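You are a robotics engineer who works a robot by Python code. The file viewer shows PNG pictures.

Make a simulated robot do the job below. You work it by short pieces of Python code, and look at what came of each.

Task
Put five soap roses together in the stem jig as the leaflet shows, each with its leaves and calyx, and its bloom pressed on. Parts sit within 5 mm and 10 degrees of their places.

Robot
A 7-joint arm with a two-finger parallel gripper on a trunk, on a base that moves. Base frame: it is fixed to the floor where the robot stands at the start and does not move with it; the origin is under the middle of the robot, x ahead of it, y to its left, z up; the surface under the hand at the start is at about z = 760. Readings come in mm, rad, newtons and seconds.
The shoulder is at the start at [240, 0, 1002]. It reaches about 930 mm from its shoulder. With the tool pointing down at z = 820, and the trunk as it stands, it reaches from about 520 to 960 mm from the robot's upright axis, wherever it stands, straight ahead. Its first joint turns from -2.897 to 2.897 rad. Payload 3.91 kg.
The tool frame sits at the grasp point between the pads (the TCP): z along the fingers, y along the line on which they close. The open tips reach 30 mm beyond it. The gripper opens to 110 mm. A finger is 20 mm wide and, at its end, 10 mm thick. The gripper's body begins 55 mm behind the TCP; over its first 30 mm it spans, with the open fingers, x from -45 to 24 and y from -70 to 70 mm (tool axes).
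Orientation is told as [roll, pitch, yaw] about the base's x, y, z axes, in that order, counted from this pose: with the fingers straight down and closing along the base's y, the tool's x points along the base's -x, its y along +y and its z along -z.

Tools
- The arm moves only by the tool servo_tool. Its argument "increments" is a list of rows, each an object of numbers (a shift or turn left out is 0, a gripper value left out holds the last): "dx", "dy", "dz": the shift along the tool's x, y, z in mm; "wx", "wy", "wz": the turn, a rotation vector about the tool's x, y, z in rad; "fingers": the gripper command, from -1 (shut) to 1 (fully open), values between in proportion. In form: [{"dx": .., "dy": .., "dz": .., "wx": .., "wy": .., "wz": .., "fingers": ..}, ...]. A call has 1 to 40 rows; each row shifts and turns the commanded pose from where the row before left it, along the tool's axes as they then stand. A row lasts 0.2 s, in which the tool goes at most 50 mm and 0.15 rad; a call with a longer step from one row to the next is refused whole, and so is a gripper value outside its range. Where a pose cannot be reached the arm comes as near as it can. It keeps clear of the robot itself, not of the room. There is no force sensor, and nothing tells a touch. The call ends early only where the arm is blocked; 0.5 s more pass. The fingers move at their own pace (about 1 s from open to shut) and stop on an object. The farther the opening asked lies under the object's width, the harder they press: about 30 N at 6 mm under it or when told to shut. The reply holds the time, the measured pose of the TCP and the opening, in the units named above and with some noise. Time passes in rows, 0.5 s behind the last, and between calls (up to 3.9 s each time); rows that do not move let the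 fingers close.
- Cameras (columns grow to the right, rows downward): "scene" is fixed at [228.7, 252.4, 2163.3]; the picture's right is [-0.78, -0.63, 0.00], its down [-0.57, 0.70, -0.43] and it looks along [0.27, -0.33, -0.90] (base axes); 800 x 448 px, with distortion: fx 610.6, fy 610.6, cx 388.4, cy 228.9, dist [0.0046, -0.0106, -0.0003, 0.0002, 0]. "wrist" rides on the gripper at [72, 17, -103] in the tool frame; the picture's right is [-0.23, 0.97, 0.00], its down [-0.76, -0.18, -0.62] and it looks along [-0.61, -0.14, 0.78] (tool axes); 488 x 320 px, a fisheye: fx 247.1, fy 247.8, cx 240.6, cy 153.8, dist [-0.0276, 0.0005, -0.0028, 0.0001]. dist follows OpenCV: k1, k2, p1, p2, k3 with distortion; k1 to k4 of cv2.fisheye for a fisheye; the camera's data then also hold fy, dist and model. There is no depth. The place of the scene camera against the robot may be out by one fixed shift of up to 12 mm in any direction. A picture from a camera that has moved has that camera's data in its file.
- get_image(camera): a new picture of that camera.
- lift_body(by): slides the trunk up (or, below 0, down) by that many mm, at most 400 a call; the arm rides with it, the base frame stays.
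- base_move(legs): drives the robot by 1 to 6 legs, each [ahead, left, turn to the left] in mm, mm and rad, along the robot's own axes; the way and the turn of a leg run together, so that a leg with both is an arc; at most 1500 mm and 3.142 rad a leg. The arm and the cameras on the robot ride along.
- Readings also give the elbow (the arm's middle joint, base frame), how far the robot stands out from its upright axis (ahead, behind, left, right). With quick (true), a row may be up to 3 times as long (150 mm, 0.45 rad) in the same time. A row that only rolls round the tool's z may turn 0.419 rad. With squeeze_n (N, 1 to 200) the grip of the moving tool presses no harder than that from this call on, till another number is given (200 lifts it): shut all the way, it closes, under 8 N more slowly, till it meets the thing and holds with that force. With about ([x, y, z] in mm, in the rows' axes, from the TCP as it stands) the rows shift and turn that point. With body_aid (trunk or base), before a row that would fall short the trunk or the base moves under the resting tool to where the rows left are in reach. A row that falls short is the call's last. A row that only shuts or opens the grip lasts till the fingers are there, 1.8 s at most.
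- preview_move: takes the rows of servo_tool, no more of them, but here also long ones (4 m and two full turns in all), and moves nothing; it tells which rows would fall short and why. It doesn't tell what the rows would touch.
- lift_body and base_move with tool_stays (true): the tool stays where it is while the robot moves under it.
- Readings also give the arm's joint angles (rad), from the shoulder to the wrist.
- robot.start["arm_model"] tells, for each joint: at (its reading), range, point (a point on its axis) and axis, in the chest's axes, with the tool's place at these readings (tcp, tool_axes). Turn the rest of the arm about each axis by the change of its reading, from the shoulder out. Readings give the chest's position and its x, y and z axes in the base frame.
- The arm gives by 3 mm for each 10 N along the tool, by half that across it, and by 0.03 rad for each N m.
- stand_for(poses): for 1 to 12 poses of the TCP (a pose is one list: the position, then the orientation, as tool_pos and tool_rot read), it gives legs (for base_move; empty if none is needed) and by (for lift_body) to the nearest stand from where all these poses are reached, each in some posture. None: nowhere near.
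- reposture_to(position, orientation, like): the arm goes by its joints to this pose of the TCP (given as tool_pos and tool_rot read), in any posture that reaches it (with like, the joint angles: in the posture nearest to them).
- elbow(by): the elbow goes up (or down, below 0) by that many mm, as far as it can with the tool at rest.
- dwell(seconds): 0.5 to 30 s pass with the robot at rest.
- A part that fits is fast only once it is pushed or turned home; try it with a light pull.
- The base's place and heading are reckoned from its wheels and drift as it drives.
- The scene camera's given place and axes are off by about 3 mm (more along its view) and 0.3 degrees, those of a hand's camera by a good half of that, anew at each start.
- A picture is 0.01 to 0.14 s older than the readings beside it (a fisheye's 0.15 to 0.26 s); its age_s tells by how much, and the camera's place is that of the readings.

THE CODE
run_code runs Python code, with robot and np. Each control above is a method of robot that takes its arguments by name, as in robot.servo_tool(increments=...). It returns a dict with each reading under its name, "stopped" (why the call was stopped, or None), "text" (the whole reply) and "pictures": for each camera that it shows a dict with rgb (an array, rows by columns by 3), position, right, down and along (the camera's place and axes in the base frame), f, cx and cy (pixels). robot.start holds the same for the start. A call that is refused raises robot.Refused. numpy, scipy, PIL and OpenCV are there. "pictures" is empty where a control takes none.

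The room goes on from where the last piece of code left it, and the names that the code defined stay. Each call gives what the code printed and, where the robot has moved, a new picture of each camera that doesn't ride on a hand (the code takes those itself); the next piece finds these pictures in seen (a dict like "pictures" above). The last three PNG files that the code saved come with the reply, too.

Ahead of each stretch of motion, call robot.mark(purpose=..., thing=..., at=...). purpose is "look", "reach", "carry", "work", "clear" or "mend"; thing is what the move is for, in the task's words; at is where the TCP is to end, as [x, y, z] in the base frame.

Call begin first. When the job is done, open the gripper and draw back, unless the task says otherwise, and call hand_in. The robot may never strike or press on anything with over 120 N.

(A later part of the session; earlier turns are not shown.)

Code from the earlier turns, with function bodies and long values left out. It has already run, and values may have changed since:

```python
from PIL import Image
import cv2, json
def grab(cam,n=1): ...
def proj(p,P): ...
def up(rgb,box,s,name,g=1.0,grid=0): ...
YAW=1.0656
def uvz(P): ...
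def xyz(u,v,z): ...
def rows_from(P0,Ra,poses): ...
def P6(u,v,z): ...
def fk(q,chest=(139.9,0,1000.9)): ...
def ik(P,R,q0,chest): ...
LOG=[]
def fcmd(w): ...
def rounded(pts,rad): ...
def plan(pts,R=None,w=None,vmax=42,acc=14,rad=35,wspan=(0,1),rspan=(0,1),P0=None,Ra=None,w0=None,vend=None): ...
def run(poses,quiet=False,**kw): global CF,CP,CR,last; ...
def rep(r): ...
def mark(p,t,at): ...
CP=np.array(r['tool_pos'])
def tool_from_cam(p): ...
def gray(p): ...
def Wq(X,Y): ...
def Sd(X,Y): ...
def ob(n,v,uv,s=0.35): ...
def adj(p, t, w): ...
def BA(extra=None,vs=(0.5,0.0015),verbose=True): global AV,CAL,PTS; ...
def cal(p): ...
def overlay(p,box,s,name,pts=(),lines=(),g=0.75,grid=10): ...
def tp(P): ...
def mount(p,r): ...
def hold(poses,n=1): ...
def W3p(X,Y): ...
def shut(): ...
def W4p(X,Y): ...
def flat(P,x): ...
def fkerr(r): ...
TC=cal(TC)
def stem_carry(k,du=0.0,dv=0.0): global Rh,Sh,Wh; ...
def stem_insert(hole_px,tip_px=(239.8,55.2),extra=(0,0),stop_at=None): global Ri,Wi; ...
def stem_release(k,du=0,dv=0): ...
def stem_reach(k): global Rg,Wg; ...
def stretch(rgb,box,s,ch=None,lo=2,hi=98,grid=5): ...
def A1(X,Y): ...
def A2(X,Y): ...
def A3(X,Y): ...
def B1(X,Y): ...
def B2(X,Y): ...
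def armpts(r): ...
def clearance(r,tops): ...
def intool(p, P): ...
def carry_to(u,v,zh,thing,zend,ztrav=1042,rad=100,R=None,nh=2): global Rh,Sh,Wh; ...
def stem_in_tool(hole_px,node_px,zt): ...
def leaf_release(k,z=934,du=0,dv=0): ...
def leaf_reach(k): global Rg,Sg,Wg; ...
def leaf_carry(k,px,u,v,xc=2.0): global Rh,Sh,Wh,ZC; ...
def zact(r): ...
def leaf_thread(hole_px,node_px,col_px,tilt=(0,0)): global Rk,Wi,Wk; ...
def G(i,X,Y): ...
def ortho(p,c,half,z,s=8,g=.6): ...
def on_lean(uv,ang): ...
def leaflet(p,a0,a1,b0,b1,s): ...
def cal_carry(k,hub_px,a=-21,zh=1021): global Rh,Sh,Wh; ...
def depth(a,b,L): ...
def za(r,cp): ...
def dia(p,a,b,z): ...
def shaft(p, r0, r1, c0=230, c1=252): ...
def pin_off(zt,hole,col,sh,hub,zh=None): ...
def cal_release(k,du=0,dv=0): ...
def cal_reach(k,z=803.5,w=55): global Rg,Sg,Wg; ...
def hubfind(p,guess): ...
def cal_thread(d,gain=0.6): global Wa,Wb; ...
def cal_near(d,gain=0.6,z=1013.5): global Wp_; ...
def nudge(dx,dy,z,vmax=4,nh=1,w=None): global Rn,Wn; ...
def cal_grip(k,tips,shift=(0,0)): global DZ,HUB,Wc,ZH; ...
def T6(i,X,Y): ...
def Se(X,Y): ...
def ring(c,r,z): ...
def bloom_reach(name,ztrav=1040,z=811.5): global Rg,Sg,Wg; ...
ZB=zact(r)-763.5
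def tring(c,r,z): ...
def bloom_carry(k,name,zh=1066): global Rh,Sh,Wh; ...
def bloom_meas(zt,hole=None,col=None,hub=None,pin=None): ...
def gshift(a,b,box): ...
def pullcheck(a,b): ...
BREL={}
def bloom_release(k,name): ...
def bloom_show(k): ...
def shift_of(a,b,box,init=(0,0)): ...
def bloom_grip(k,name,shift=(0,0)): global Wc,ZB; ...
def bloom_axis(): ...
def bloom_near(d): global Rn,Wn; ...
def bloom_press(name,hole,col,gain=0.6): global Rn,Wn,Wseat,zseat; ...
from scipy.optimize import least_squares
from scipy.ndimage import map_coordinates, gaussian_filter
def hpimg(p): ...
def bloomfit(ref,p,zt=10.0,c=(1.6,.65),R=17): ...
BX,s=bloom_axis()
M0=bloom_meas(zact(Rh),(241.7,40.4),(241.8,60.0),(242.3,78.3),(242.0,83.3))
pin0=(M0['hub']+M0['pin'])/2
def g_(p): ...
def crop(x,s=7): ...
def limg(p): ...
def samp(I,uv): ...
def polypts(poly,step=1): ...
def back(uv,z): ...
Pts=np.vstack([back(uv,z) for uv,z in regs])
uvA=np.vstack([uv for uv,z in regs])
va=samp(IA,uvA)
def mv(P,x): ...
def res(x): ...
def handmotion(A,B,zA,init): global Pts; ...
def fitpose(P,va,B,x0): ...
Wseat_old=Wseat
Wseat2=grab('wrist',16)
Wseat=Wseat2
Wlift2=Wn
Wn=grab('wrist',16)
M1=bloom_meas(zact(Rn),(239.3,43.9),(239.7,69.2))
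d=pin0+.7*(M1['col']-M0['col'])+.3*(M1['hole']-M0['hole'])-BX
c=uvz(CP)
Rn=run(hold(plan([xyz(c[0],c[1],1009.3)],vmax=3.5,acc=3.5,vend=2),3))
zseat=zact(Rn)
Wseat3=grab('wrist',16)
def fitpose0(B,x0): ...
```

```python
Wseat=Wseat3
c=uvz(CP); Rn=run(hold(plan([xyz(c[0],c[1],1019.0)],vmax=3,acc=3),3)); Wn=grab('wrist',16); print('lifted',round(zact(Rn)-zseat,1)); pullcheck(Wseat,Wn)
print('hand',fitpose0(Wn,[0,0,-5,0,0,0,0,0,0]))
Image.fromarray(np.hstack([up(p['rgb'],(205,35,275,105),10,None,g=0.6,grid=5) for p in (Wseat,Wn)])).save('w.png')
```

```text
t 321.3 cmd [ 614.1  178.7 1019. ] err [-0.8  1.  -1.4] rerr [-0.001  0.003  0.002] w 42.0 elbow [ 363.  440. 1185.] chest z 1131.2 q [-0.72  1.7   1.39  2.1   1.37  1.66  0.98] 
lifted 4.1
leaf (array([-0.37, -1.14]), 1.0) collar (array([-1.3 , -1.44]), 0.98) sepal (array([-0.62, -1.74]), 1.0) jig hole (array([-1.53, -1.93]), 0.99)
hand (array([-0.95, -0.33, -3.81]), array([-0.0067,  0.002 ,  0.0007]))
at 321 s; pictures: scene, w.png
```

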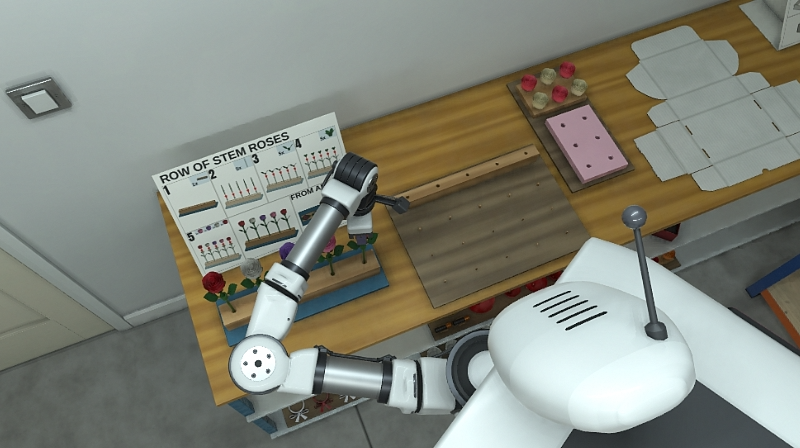

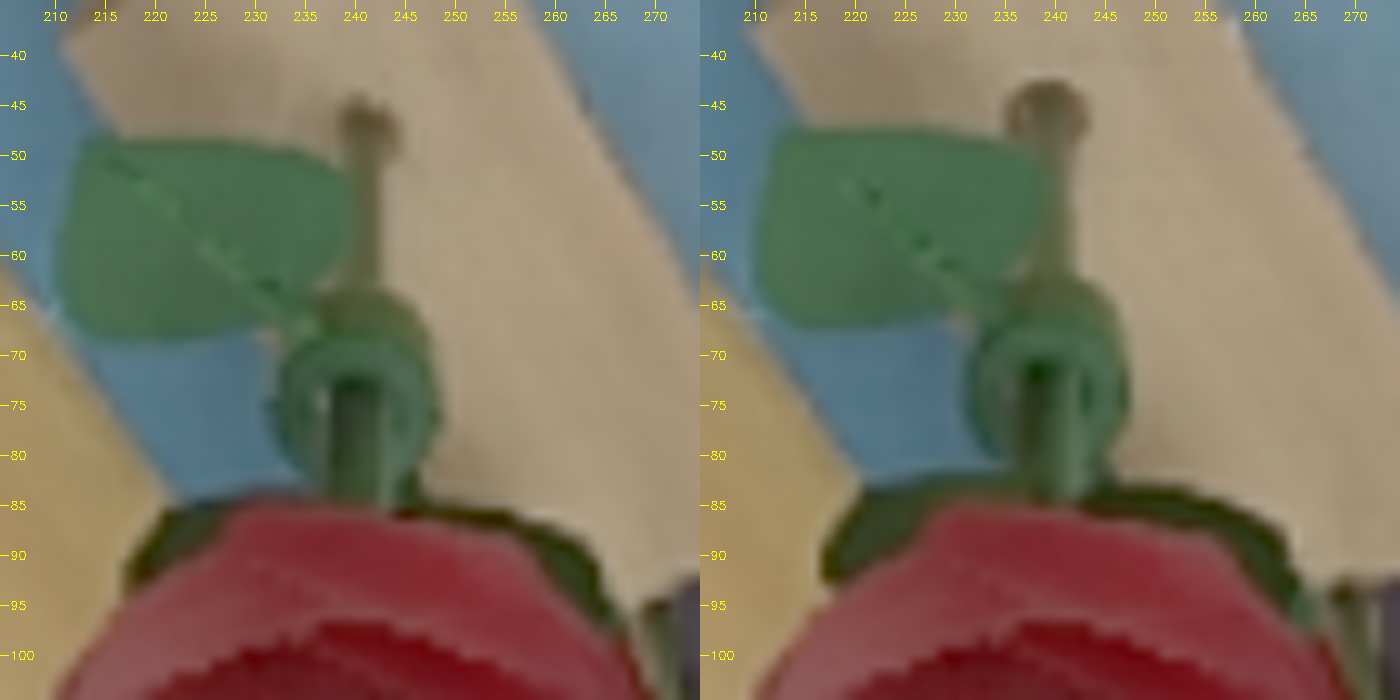

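```python
Wz=grab('wrist',40)
a=up(Wz['rgb'],(15,55,205,235),8,None,g=0.9)
Image.fromarray(np.rot90(a,2).copy()).save('l.png')
pw=None
for P,R_,r in LOG:
    w=r['grip_width']
    if pw is not None and abs(w-pw)>4: print(r['time_s'],uvz(P).round(0),'yaw',round(np.degrees(r['tool_rot'][2]-YAW)),'w',pw,'->',w)
    pw=w
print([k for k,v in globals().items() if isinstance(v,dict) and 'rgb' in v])
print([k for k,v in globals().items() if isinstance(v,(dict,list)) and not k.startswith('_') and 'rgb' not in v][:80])
```

```text
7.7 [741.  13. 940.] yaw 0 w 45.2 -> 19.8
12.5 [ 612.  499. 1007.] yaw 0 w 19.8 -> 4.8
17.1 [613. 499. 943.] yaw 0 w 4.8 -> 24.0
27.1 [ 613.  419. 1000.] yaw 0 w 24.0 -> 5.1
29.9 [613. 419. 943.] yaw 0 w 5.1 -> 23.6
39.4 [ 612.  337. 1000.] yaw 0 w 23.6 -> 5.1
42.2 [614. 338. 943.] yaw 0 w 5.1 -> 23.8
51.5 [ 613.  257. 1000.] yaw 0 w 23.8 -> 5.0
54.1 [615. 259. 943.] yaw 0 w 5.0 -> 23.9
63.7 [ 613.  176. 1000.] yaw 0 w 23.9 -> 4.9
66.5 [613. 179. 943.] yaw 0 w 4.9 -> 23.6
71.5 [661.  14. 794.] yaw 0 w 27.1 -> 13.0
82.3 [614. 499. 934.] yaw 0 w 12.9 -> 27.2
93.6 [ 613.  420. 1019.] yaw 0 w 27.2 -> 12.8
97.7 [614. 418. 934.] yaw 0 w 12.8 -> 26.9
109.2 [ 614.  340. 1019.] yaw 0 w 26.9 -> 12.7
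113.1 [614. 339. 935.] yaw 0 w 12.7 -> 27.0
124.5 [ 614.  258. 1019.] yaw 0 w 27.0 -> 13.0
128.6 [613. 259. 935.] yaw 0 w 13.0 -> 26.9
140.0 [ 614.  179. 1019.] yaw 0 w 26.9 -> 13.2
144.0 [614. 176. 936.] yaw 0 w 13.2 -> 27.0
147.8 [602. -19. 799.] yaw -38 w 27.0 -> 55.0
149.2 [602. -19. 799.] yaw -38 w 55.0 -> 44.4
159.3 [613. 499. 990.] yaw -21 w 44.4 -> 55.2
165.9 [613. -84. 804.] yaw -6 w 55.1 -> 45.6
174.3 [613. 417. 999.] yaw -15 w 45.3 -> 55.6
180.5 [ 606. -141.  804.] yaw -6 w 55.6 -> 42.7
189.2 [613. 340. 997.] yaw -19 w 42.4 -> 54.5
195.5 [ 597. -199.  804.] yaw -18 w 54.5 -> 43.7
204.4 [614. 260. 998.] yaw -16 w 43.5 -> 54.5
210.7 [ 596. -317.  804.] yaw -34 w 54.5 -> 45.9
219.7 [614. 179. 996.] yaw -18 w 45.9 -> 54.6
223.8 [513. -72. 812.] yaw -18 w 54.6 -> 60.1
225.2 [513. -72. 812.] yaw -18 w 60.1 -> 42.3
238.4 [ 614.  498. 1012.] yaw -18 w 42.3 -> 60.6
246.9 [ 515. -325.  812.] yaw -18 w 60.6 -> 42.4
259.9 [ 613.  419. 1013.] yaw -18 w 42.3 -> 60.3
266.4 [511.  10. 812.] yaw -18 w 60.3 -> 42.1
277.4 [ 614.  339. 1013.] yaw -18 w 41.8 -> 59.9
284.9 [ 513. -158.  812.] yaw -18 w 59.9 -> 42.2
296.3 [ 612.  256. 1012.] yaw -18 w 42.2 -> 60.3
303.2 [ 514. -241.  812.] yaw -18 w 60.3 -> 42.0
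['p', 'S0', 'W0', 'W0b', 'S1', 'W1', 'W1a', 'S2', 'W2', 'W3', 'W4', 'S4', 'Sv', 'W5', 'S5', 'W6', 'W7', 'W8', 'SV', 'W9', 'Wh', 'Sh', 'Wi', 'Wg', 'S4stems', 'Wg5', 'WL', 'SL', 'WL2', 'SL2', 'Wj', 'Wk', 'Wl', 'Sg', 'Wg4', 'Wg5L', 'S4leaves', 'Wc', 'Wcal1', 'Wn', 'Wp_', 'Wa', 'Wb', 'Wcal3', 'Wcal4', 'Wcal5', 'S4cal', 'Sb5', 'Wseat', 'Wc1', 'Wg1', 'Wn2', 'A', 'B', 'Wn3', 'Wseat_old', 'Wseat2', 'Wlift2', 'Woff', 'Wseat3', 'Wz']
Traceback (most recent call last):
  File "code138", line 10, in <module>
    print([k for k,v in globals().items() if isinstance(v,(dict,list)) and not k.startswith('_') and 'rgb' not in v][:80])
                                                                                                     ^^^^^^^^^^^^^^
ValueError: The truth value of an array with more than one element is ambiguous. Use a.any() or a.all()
at 321 s; pictures: l.png
```

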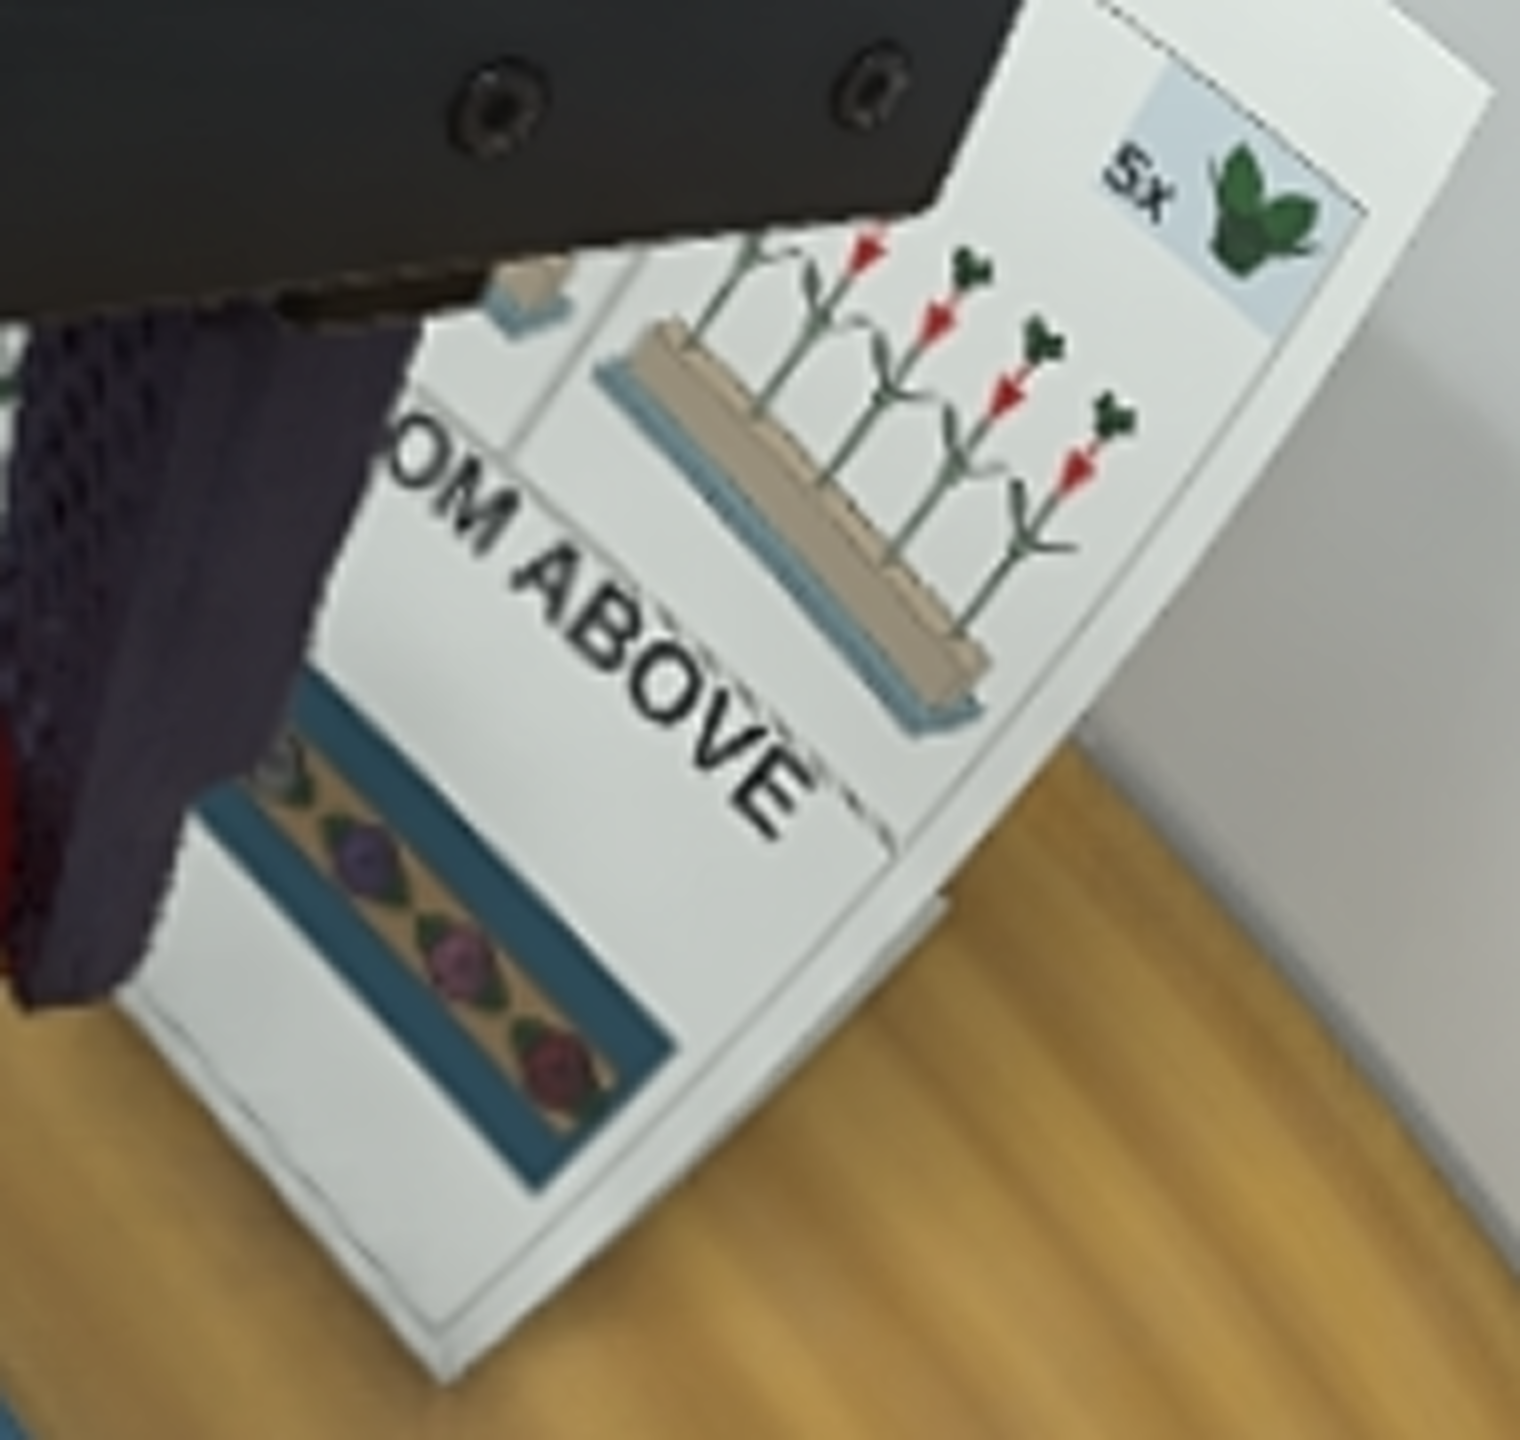

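```python
names=['Wa','Wb','Wp_','Wcal1','Wcal5','Wg1','Wc1']
for n_ in names: print(n_,uvz(globals()[n_]['position']).round(1))
Image.fromarray(np.hstack([up(globals()[n_]['rgb'],(190,20,290,180),3,None,g=0.6) for n_ in names])).save('w.png')
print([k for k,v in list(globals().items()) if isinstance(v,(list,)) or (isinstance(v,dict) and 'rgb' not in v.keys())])
for P,R_,r in LOG:
    if r['time_s']>230 and uvz(P)[2]>990: print(r['time_s'],uvz(P)[2].round(1),'z',r['tool_pos'][2],'rot',np.round(r['tool_rot'],3)[:2],'q',r['joint angles'] if 'joint angles' in r else '')
```

```text
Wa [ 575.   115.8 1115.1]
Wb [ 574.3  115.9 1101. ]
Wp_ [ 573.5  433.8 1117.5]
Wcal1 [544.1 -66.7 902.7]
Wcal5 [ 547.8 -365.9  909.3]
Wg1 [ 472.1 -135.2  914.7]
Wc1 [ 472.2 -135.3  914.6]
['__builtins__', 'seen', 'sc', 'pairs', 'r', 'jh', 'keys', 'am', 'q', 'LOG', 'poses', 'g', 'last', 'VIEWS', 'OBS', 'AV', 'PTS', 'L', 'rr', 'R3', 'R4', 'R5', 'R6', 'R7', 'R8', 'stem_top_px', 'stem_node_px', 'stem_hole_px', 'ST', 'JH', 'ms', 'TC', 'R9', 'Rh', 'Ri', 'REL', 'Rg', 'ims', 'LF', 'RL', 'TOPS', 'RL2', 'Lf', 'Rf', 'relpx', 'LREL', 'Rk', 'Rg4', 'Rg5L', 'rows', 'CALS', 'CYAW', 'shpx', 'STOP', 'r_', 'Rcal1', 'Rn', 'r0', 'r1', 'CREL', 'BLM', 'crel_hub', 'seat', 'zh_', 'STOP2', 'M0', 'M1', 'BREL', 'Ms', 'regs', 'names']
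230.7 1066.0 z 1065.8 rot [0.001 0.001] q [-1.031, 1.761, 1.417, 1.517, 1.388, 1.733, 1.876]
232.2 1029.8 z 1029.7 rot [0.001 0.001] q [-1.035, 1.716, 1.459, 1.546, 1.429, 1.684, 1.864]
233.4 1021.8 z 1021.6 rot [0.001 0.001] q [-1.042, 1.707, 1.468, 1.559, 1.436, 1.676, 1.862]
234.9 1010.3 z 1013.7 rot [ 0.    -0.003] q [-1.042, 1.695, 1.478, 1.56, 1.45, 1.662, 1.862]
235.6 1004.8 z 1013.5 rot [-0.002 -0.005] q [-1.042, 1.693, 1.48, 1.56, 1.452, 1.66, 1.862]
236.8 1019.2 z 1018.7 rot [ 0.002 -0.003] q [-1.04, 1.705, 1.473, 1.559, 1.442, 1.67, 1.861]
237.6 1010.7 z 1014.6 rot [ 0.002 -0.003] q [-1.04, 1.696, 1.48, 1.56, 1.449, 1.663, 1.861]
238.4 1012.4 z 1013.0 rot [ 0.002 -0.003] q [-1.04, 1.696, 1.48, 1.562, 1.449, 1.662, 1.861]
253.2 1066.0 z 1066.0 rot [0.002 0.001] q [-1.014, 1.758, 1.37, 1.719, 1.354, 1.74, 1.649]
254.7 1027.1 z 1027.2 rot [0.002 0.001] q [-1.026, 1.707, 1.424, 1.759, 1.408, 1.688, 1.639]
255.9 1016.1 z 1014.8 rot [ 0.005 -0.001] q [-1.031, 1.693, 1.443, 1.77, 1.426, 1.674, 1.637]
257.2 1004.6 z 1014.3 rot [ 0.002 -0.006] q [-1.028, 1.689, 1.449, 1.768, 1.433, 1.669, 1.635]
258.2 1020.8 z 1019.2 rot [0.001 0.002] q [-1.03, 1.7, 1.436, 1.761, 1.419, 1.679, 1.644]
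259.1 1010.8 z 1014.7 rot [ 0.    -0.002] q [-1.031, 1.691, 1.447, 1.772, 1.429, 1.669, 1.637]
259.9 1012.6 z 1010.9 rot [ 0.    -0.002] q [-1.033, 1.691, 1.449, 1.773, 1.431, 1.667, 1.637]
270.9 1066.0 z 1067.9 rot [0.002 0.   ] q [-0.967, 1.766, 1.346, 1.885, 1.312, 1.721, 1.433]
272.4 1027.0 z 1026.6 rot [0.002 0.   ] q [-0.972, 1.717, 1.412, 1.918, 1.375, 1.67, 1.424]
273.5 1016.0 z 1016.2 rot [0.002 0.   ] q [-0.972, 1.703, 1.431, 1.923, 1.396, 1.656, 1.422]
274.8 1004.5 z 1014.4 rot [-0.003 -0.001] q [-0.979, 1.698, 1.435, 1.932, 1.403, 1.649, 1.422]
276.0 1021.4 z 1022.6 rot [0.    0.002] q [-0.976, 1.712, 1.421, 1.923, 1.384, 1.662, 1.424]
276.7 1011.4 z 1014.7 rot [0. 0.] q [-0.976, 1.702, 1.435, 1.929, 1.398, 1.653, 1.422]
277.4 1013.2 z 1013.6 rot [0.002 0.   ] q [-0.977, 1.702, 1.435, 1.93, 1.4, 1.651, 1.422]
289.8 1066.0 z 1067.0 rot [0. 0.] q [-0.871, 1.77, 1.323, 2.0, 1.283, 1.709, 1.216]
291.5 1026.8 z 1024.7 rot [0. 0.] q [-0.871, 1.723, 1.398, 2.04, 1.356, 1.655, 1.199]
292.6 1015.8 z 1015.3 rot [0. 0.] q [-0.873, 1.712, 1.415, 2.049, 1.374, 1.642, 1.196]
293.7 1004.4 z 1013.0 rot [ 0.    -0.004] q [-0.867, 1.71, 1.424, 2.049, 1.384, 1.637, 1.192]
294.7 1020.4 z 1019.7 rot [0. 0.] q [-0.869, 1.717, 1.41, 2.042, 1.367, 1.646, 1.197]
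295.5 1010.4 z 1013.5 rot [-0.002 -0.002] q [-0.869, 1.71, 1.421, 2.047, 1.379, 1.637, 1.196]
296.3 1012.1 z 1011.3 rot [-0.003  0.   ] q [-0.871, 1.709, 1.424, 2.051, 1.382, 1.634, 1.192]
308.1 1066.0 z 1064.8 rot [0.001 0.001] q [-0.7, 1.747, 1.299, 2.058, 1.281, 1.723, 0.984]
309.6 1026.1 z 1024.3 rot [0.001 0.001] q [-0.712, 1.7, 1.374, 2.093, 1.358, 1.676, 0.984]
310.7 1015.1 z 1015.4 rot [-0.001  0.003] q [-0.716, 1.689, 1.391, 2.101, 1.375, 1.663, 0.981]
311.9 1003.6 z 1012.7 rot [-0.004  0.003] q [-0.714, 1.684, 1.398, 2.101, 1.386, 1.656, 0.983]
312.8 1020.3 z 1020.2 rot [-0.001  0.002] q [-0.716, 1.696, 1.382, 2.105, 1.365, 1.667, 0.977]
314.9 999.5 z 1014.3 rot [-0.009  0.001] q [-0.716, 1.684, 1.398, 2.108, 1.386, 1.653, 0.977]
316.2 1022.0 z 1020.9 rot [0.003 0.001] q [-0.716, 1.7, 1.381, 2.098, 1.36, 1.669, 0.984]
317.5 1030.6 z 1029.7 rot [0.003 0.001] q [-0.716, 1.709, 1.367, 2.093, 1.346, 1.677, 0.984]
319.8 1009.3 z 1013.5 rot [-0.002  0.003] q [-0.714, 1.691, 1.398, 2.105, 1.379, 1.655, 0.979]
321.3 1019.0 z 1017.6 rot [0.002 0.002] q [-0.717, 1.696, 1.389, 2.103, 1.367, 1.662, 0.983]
at 321 s; pictures: none, as the robot has not moved
```

```python
def full(p,s=1.6,g=.7): 
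    x=np.clip(p['rgb']/255,0,1)**g*255; return cv2.resize(x.astype(np.uint8),None,fx=s,fy=s,interpolation=cv2.INTER_CUBIC)
ns=['W0','W1','W2','W3','W4','W5','W6','W7','W8','W9','WL','WL2']
for n_ in ns: print(n_,uvz(globals()[n_]['position']).round(0),globals()[n_]['along'].round(2))
Image.fromarray(np.vstack([np.hstack([full(globals()[n_],1.2) for n_ in ns[i:i+3]]) for i in range(0,12,3)])).save('x1.png')
ns=['Wg5L','Wcal1','Wcal3','Wcal4','Wcal5','Wg1']
Image.fromarray(np.vstack([np.hstack([full(globals()[n_],1.8) for n_ in ns[i:i+2]]) for i in range(0,6,2)])).save('x2.png')
```

```text
W0 [ 437. -196. 1194.] [ 0.61 -0.14 -0.78]
W1 [ 728.  -57. 1145.] [ 0.41  0.46 -0.78]
W2 [ 728.  -57. 1146.] [ 0.41  0.46 -0.78]
W3 [ 724.  -59. 1044.] [ 0.41  0.46 -0.78]
W4 [ 596.  427. 1111.] [ 0.41  0.46 -0.78]
W5 [ 594.  426. 1084.] [ 0.42  0.46 -0.78]
W6 [ 597.  426. 1049.] [ 0.42  0.46 -0.78]
W7 [ 595.  427. 1047.] [ 0.42  0.46 -0.79]
W8 [ 596.  427. 1050.] [ 0.42  0.46 -0.78]
W9 [ 725. -144. 1044.] [ 0.42  0.46 -0.78]
WL [645. -59. 937.] [ 0.42  0.46 -0.78]
WL2 [644. -58. 903.] [ 0.42  0.46 -0.78]
at 321 s; pictures: x1.png, x2.png
```

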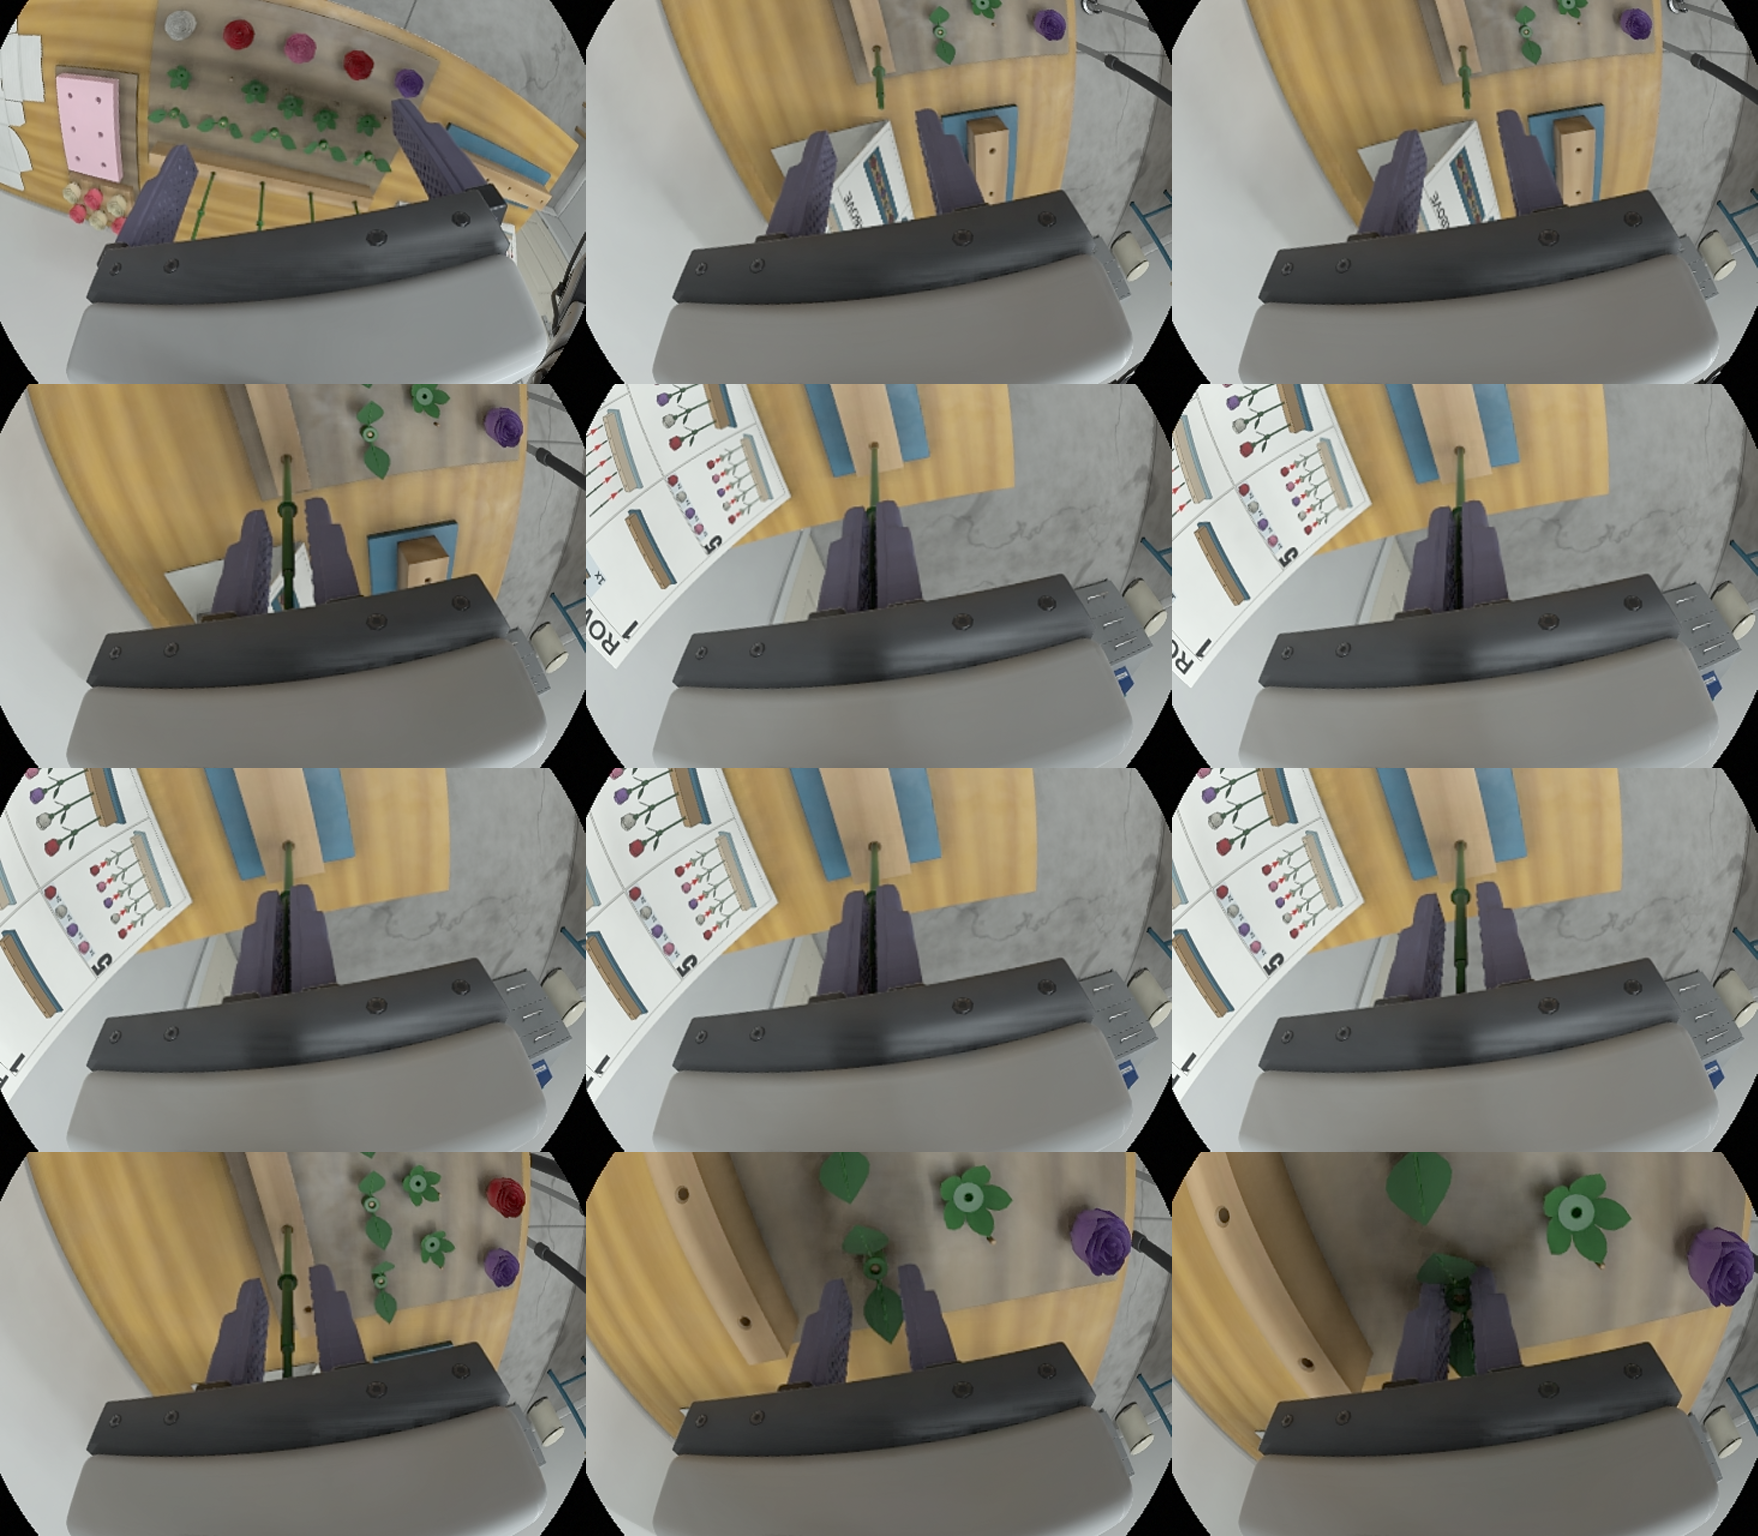

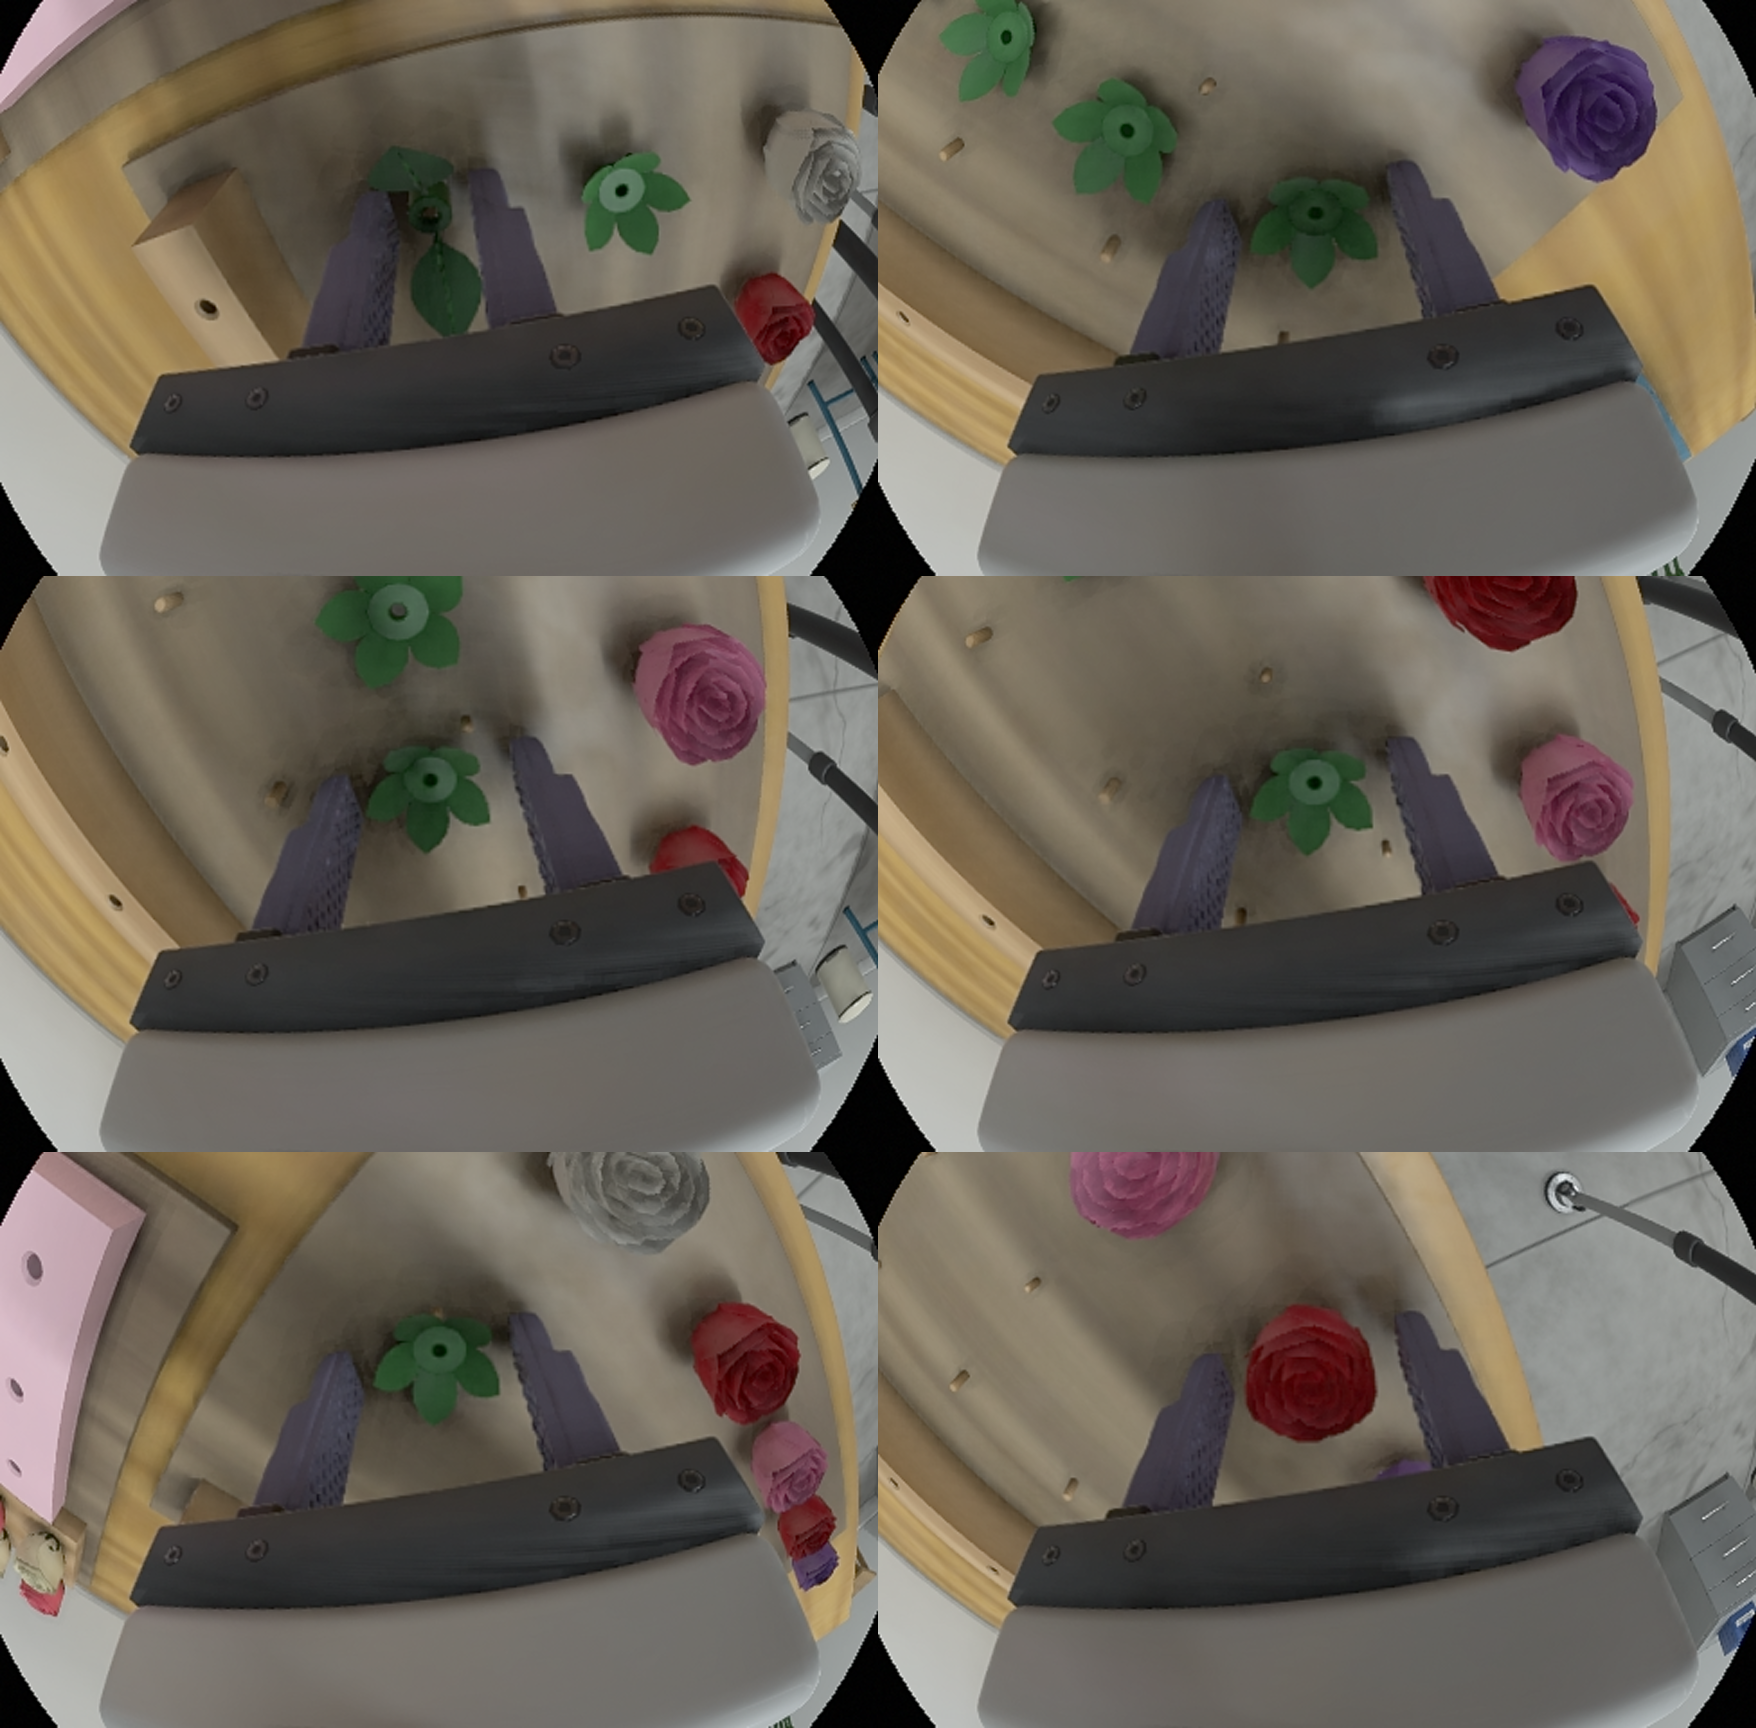

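```python
for k,v in list(globals().items()):
    if isinstance(v,dict) and 'rgb' in v.keys() and v.get('model')=='fisheye': print(k,uvz(v['position']).round(0),end='; ')
print(); print({n_:type(globals()[n_]) for n_ in ['REL','LREL','CREL','VIEWS']})
for n_ in ['REL','LREL','CREL']:
    v=globals()[n_]; it=v.items() if isinstance(v,dict) else enumerate(v)
    for k,x in it: print(n_,k,[type(y).__name__ for y in x] if isinstance(x,tuple) else type(x))
ims=[BREL[k][0] for k in range(4)]
Image.fromarray(np.vstack([np.hstack([full(p,1.8,1) for p in ims[i:i+2]]) for i in (0,2)])).save('x3.png')
```

```text
p [ 573.  193. 1124.]; W0 [ 437. -196. 1194.]; W0b [ 436. -196. 1194.]; W1 [ 728.  -57. 1145.]; W1a [ 728.  -57. 1145.]; W2 [ 728.  -57. 1146.]; W3 [ 724.  -59. 1044.]; W4 [ 596.  427. 1111.]; W5 [ 594.  426. 1084.]; W6 [ 597.  426. 1049.]; W7 [ 595.  427. 1047.]; W8 [ 596.  427. 1050.]; W9 [ 725. -144. 1044.]; Wh [ 576.  114. 1166.]; Wi [ 598.  104. 1103.]; Wg [ 479. -305.  915.]; Wg5 [ 729. -394. 1045.]; WL [645. -59. 937.]; WL2 [644. -58. 903.]; Wj [ 595.  427. 1096.]; Wk [ 596.  102. 1042.]; Wl [ 596.  426. 1040.]; Wg4 [ 647. -311.  902.]; Wg5L [ 648. -395.  903.]; Wc [ 476. -304.  914.]; Wcal1 [544. -67. 903.]; Wn [ 576.  116. 1122.]; Wp_ [ 574.  434. 1118.]; Wa [ 575.  116. 1115.]; Wb [ 574.  116. 1101.]; Wcal3 [ 580. -212.  909.]; Wcal4 [ 558. -265.  910.]; Wcal5 [ 548. -366.  909.]; Wseat [ 575.  114. 1118.]; Wc1 [ 472. -135.  915.]; Wg1 [ 472. -135.  915.]; Wn2 [ 574.  115. 1123.]; A [ 575.  115. 1118.]; B [ 574.  115. 1123.]; Wn3 [ 574.  115. 1123.]; Wseat_old [ 575.  115. 1118.]; Wseat2 [ 573.  114. 1119.]; Wlift2 [ 575.  116. 1128.]; Woff [ 576.  116. 1133.]; Wseat3 [ 575.  114. 1118.]; Wz [ 576.  116. 1122.]; 
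{'REL': <class 'dict'>, 'LREL': <class 'dict'>, 'CREL': <class 'dict'>, 'VIEWS': <class 'dict'>}
REL 0 ['dict', 'dict', 'ndarray']
REL 1 ['dict', 'dict', 'ndarray']
REL 2 ['dict', 'dict', 'ndarray']
REL 3 ['dict', 'dict', 'ndarray']
REL 4 ['dict', 'dict', 'ndarray']
LREL 0 ['dict', 'dict', 'ndarray']
LREL 1 ['dict', 'dict', 'ndarray']
LREL 2 ['dict', 'dict', 'ndarray']
LREL 3 ['dict', 'dict', 'ndarray']
LREL 4 ['dict', 'dict', 'ndarray']
CREL 0 ['dict', 'dict', 'ndarray', 'ndarray']
CREL 1 ['dict', 'dict', 'ndarray', 'ndarray']
CREL 2 ['dict', 'dict', 'ndarray', 'ndarray']
CREL 3 ['dict', 'dict', 'ndarray', 'ndarray']
CREL 4 ['dict', 'dict', 'ndarray', 'ndarray']
at 321 s; pictures: x3.png
```

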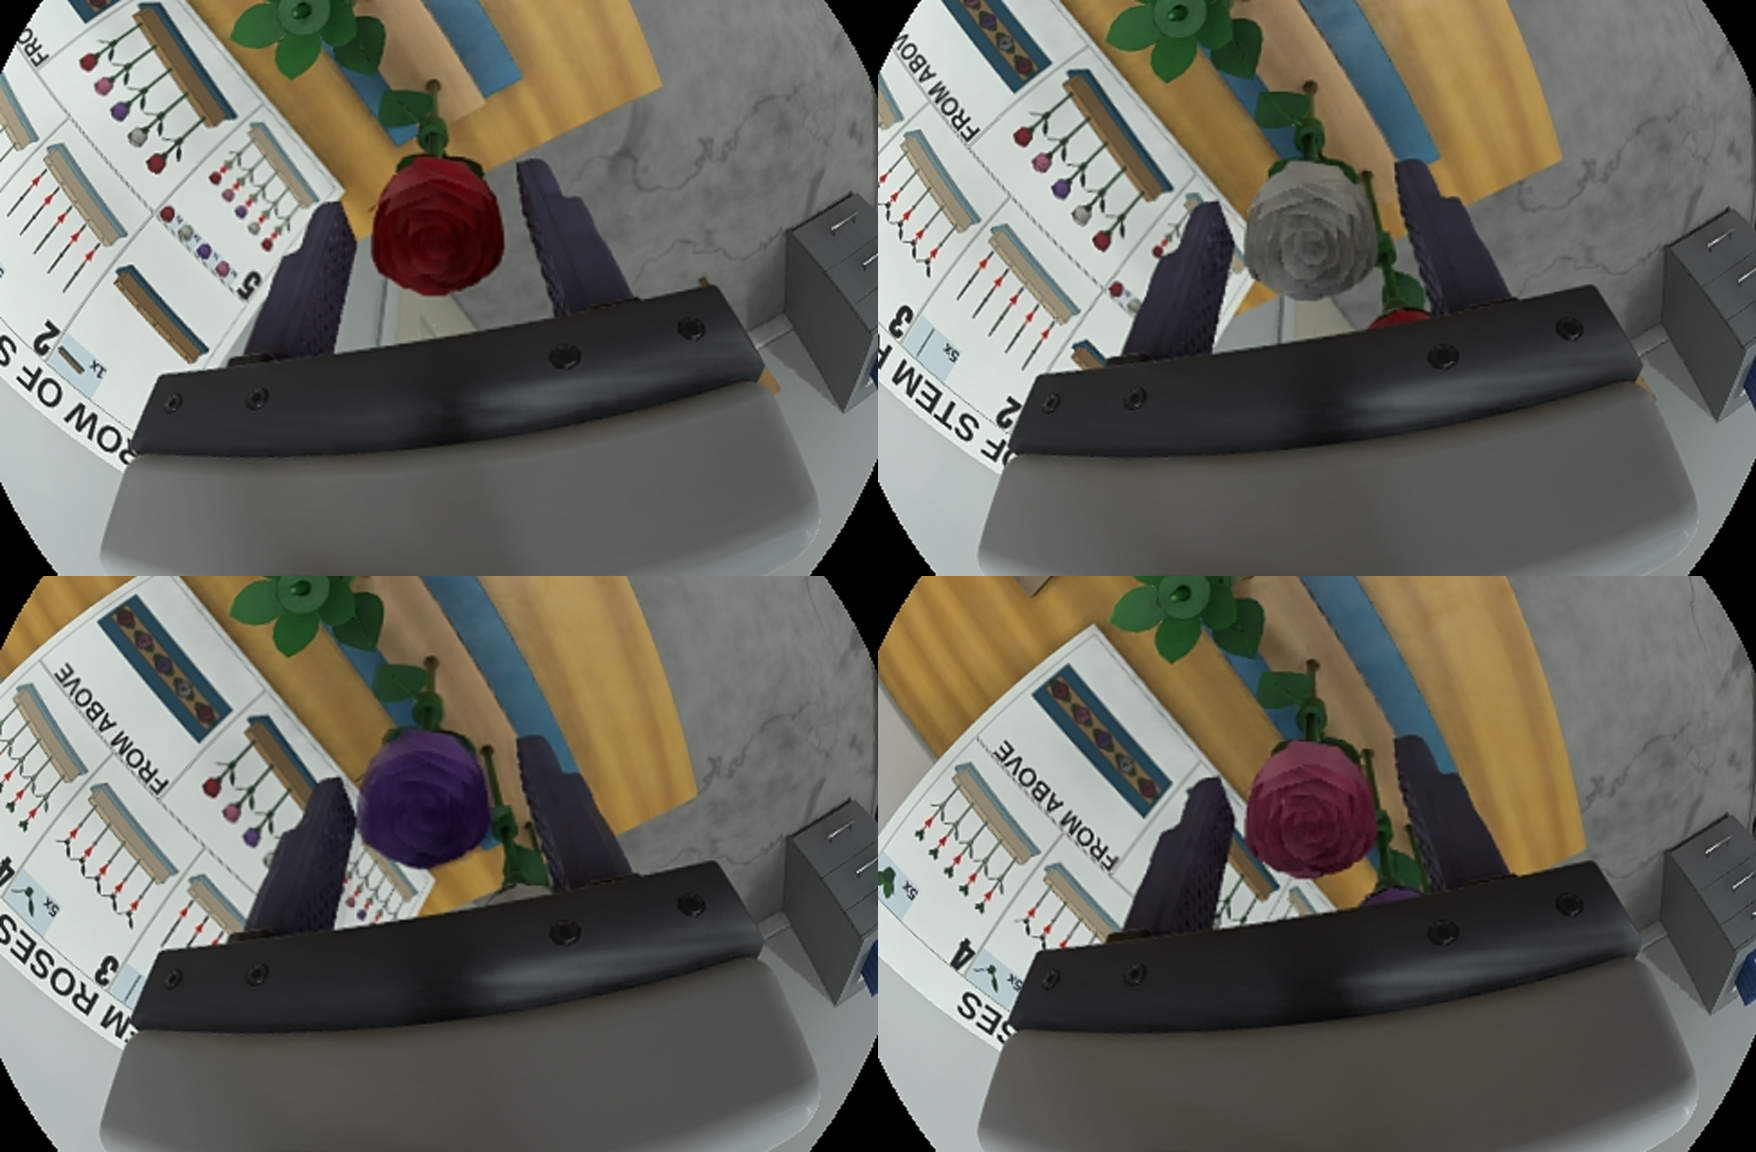

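```python
c=uvz(CP); mark('work','red bloom',xyz(c[0],c[1],1013.3))
Rn=run(hold(plan([xyz(c[0],c[1],1004.0)],vmax=5,acc=5,vend=3),2)); Wseat4=grab('wrist',12)
print('pressed',fitpose0(Wseat4,[0]*9)); pullcheck(Wseat_old,Wseat4)
ST4=[]
for dz in (2.0,3.2):
    Rn=run(hold(plan([xyz(c[0],c[1],1013.3+dz)],vmax=4,acc=4,vend=1.5),3)); W=grab('wrist',12); ST4.append(W)
    h=fitpose0(W,[0]*9); print(dz,'hand',h,bloomfit(Wseat4,W)); pullcheck(Wseat4,W)
    if h[0][2]<-.9: break
```

```text
t 322.6 cmd [ 614.1  178.7 1004. ] err [-1.4 -1.  10.7] rerr [ 0.    -0.003  0.001] w 42.0 elbow [ 364.  440. 1184.] chest z 1132.2 q [-0.72  1.69  1.4   2.11  1.38  1.65  0.98] 
pressed (array([ 0.39, -0.58,  0.12]), array([-0.0012,  0.0005,  0.0004]))
leaf (array([0.37, 0.13]), 1.0) collar (array([0.35, 0.28]), 0.97) sepal (array([0.19, 0.19]), 1.0) jig hole (array([0.73, 0.59]), 0.99)
t 324.3 cmd [ 614.1  178.7 1015.3] err [0.6 1.7 0.7] rerr [-0.003  0.002 -0.   ] w 42.3 elbow [ 365.  438. 1186.] chest z 1131.0 q [-0.72  1.7   1.4   2.1   1.37  1.66  0.98] 
2.0 hand (array([-0.74, -0.65, -1.13]), array([-0.0062,  0.002 ,  0.0005])) (array([-0., -0., -0.,  0.]), np.float64(0.99))
leaf (array([-0.11, -0.32]), 1.0) collar (array([-0.56, -0.3 ]), 0.96) sepal (array([-0.05, -0.66]), 1.0) jig hole (array([-1.36, -0.64]), 0.99)
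at 324 s; pictures: scene
```

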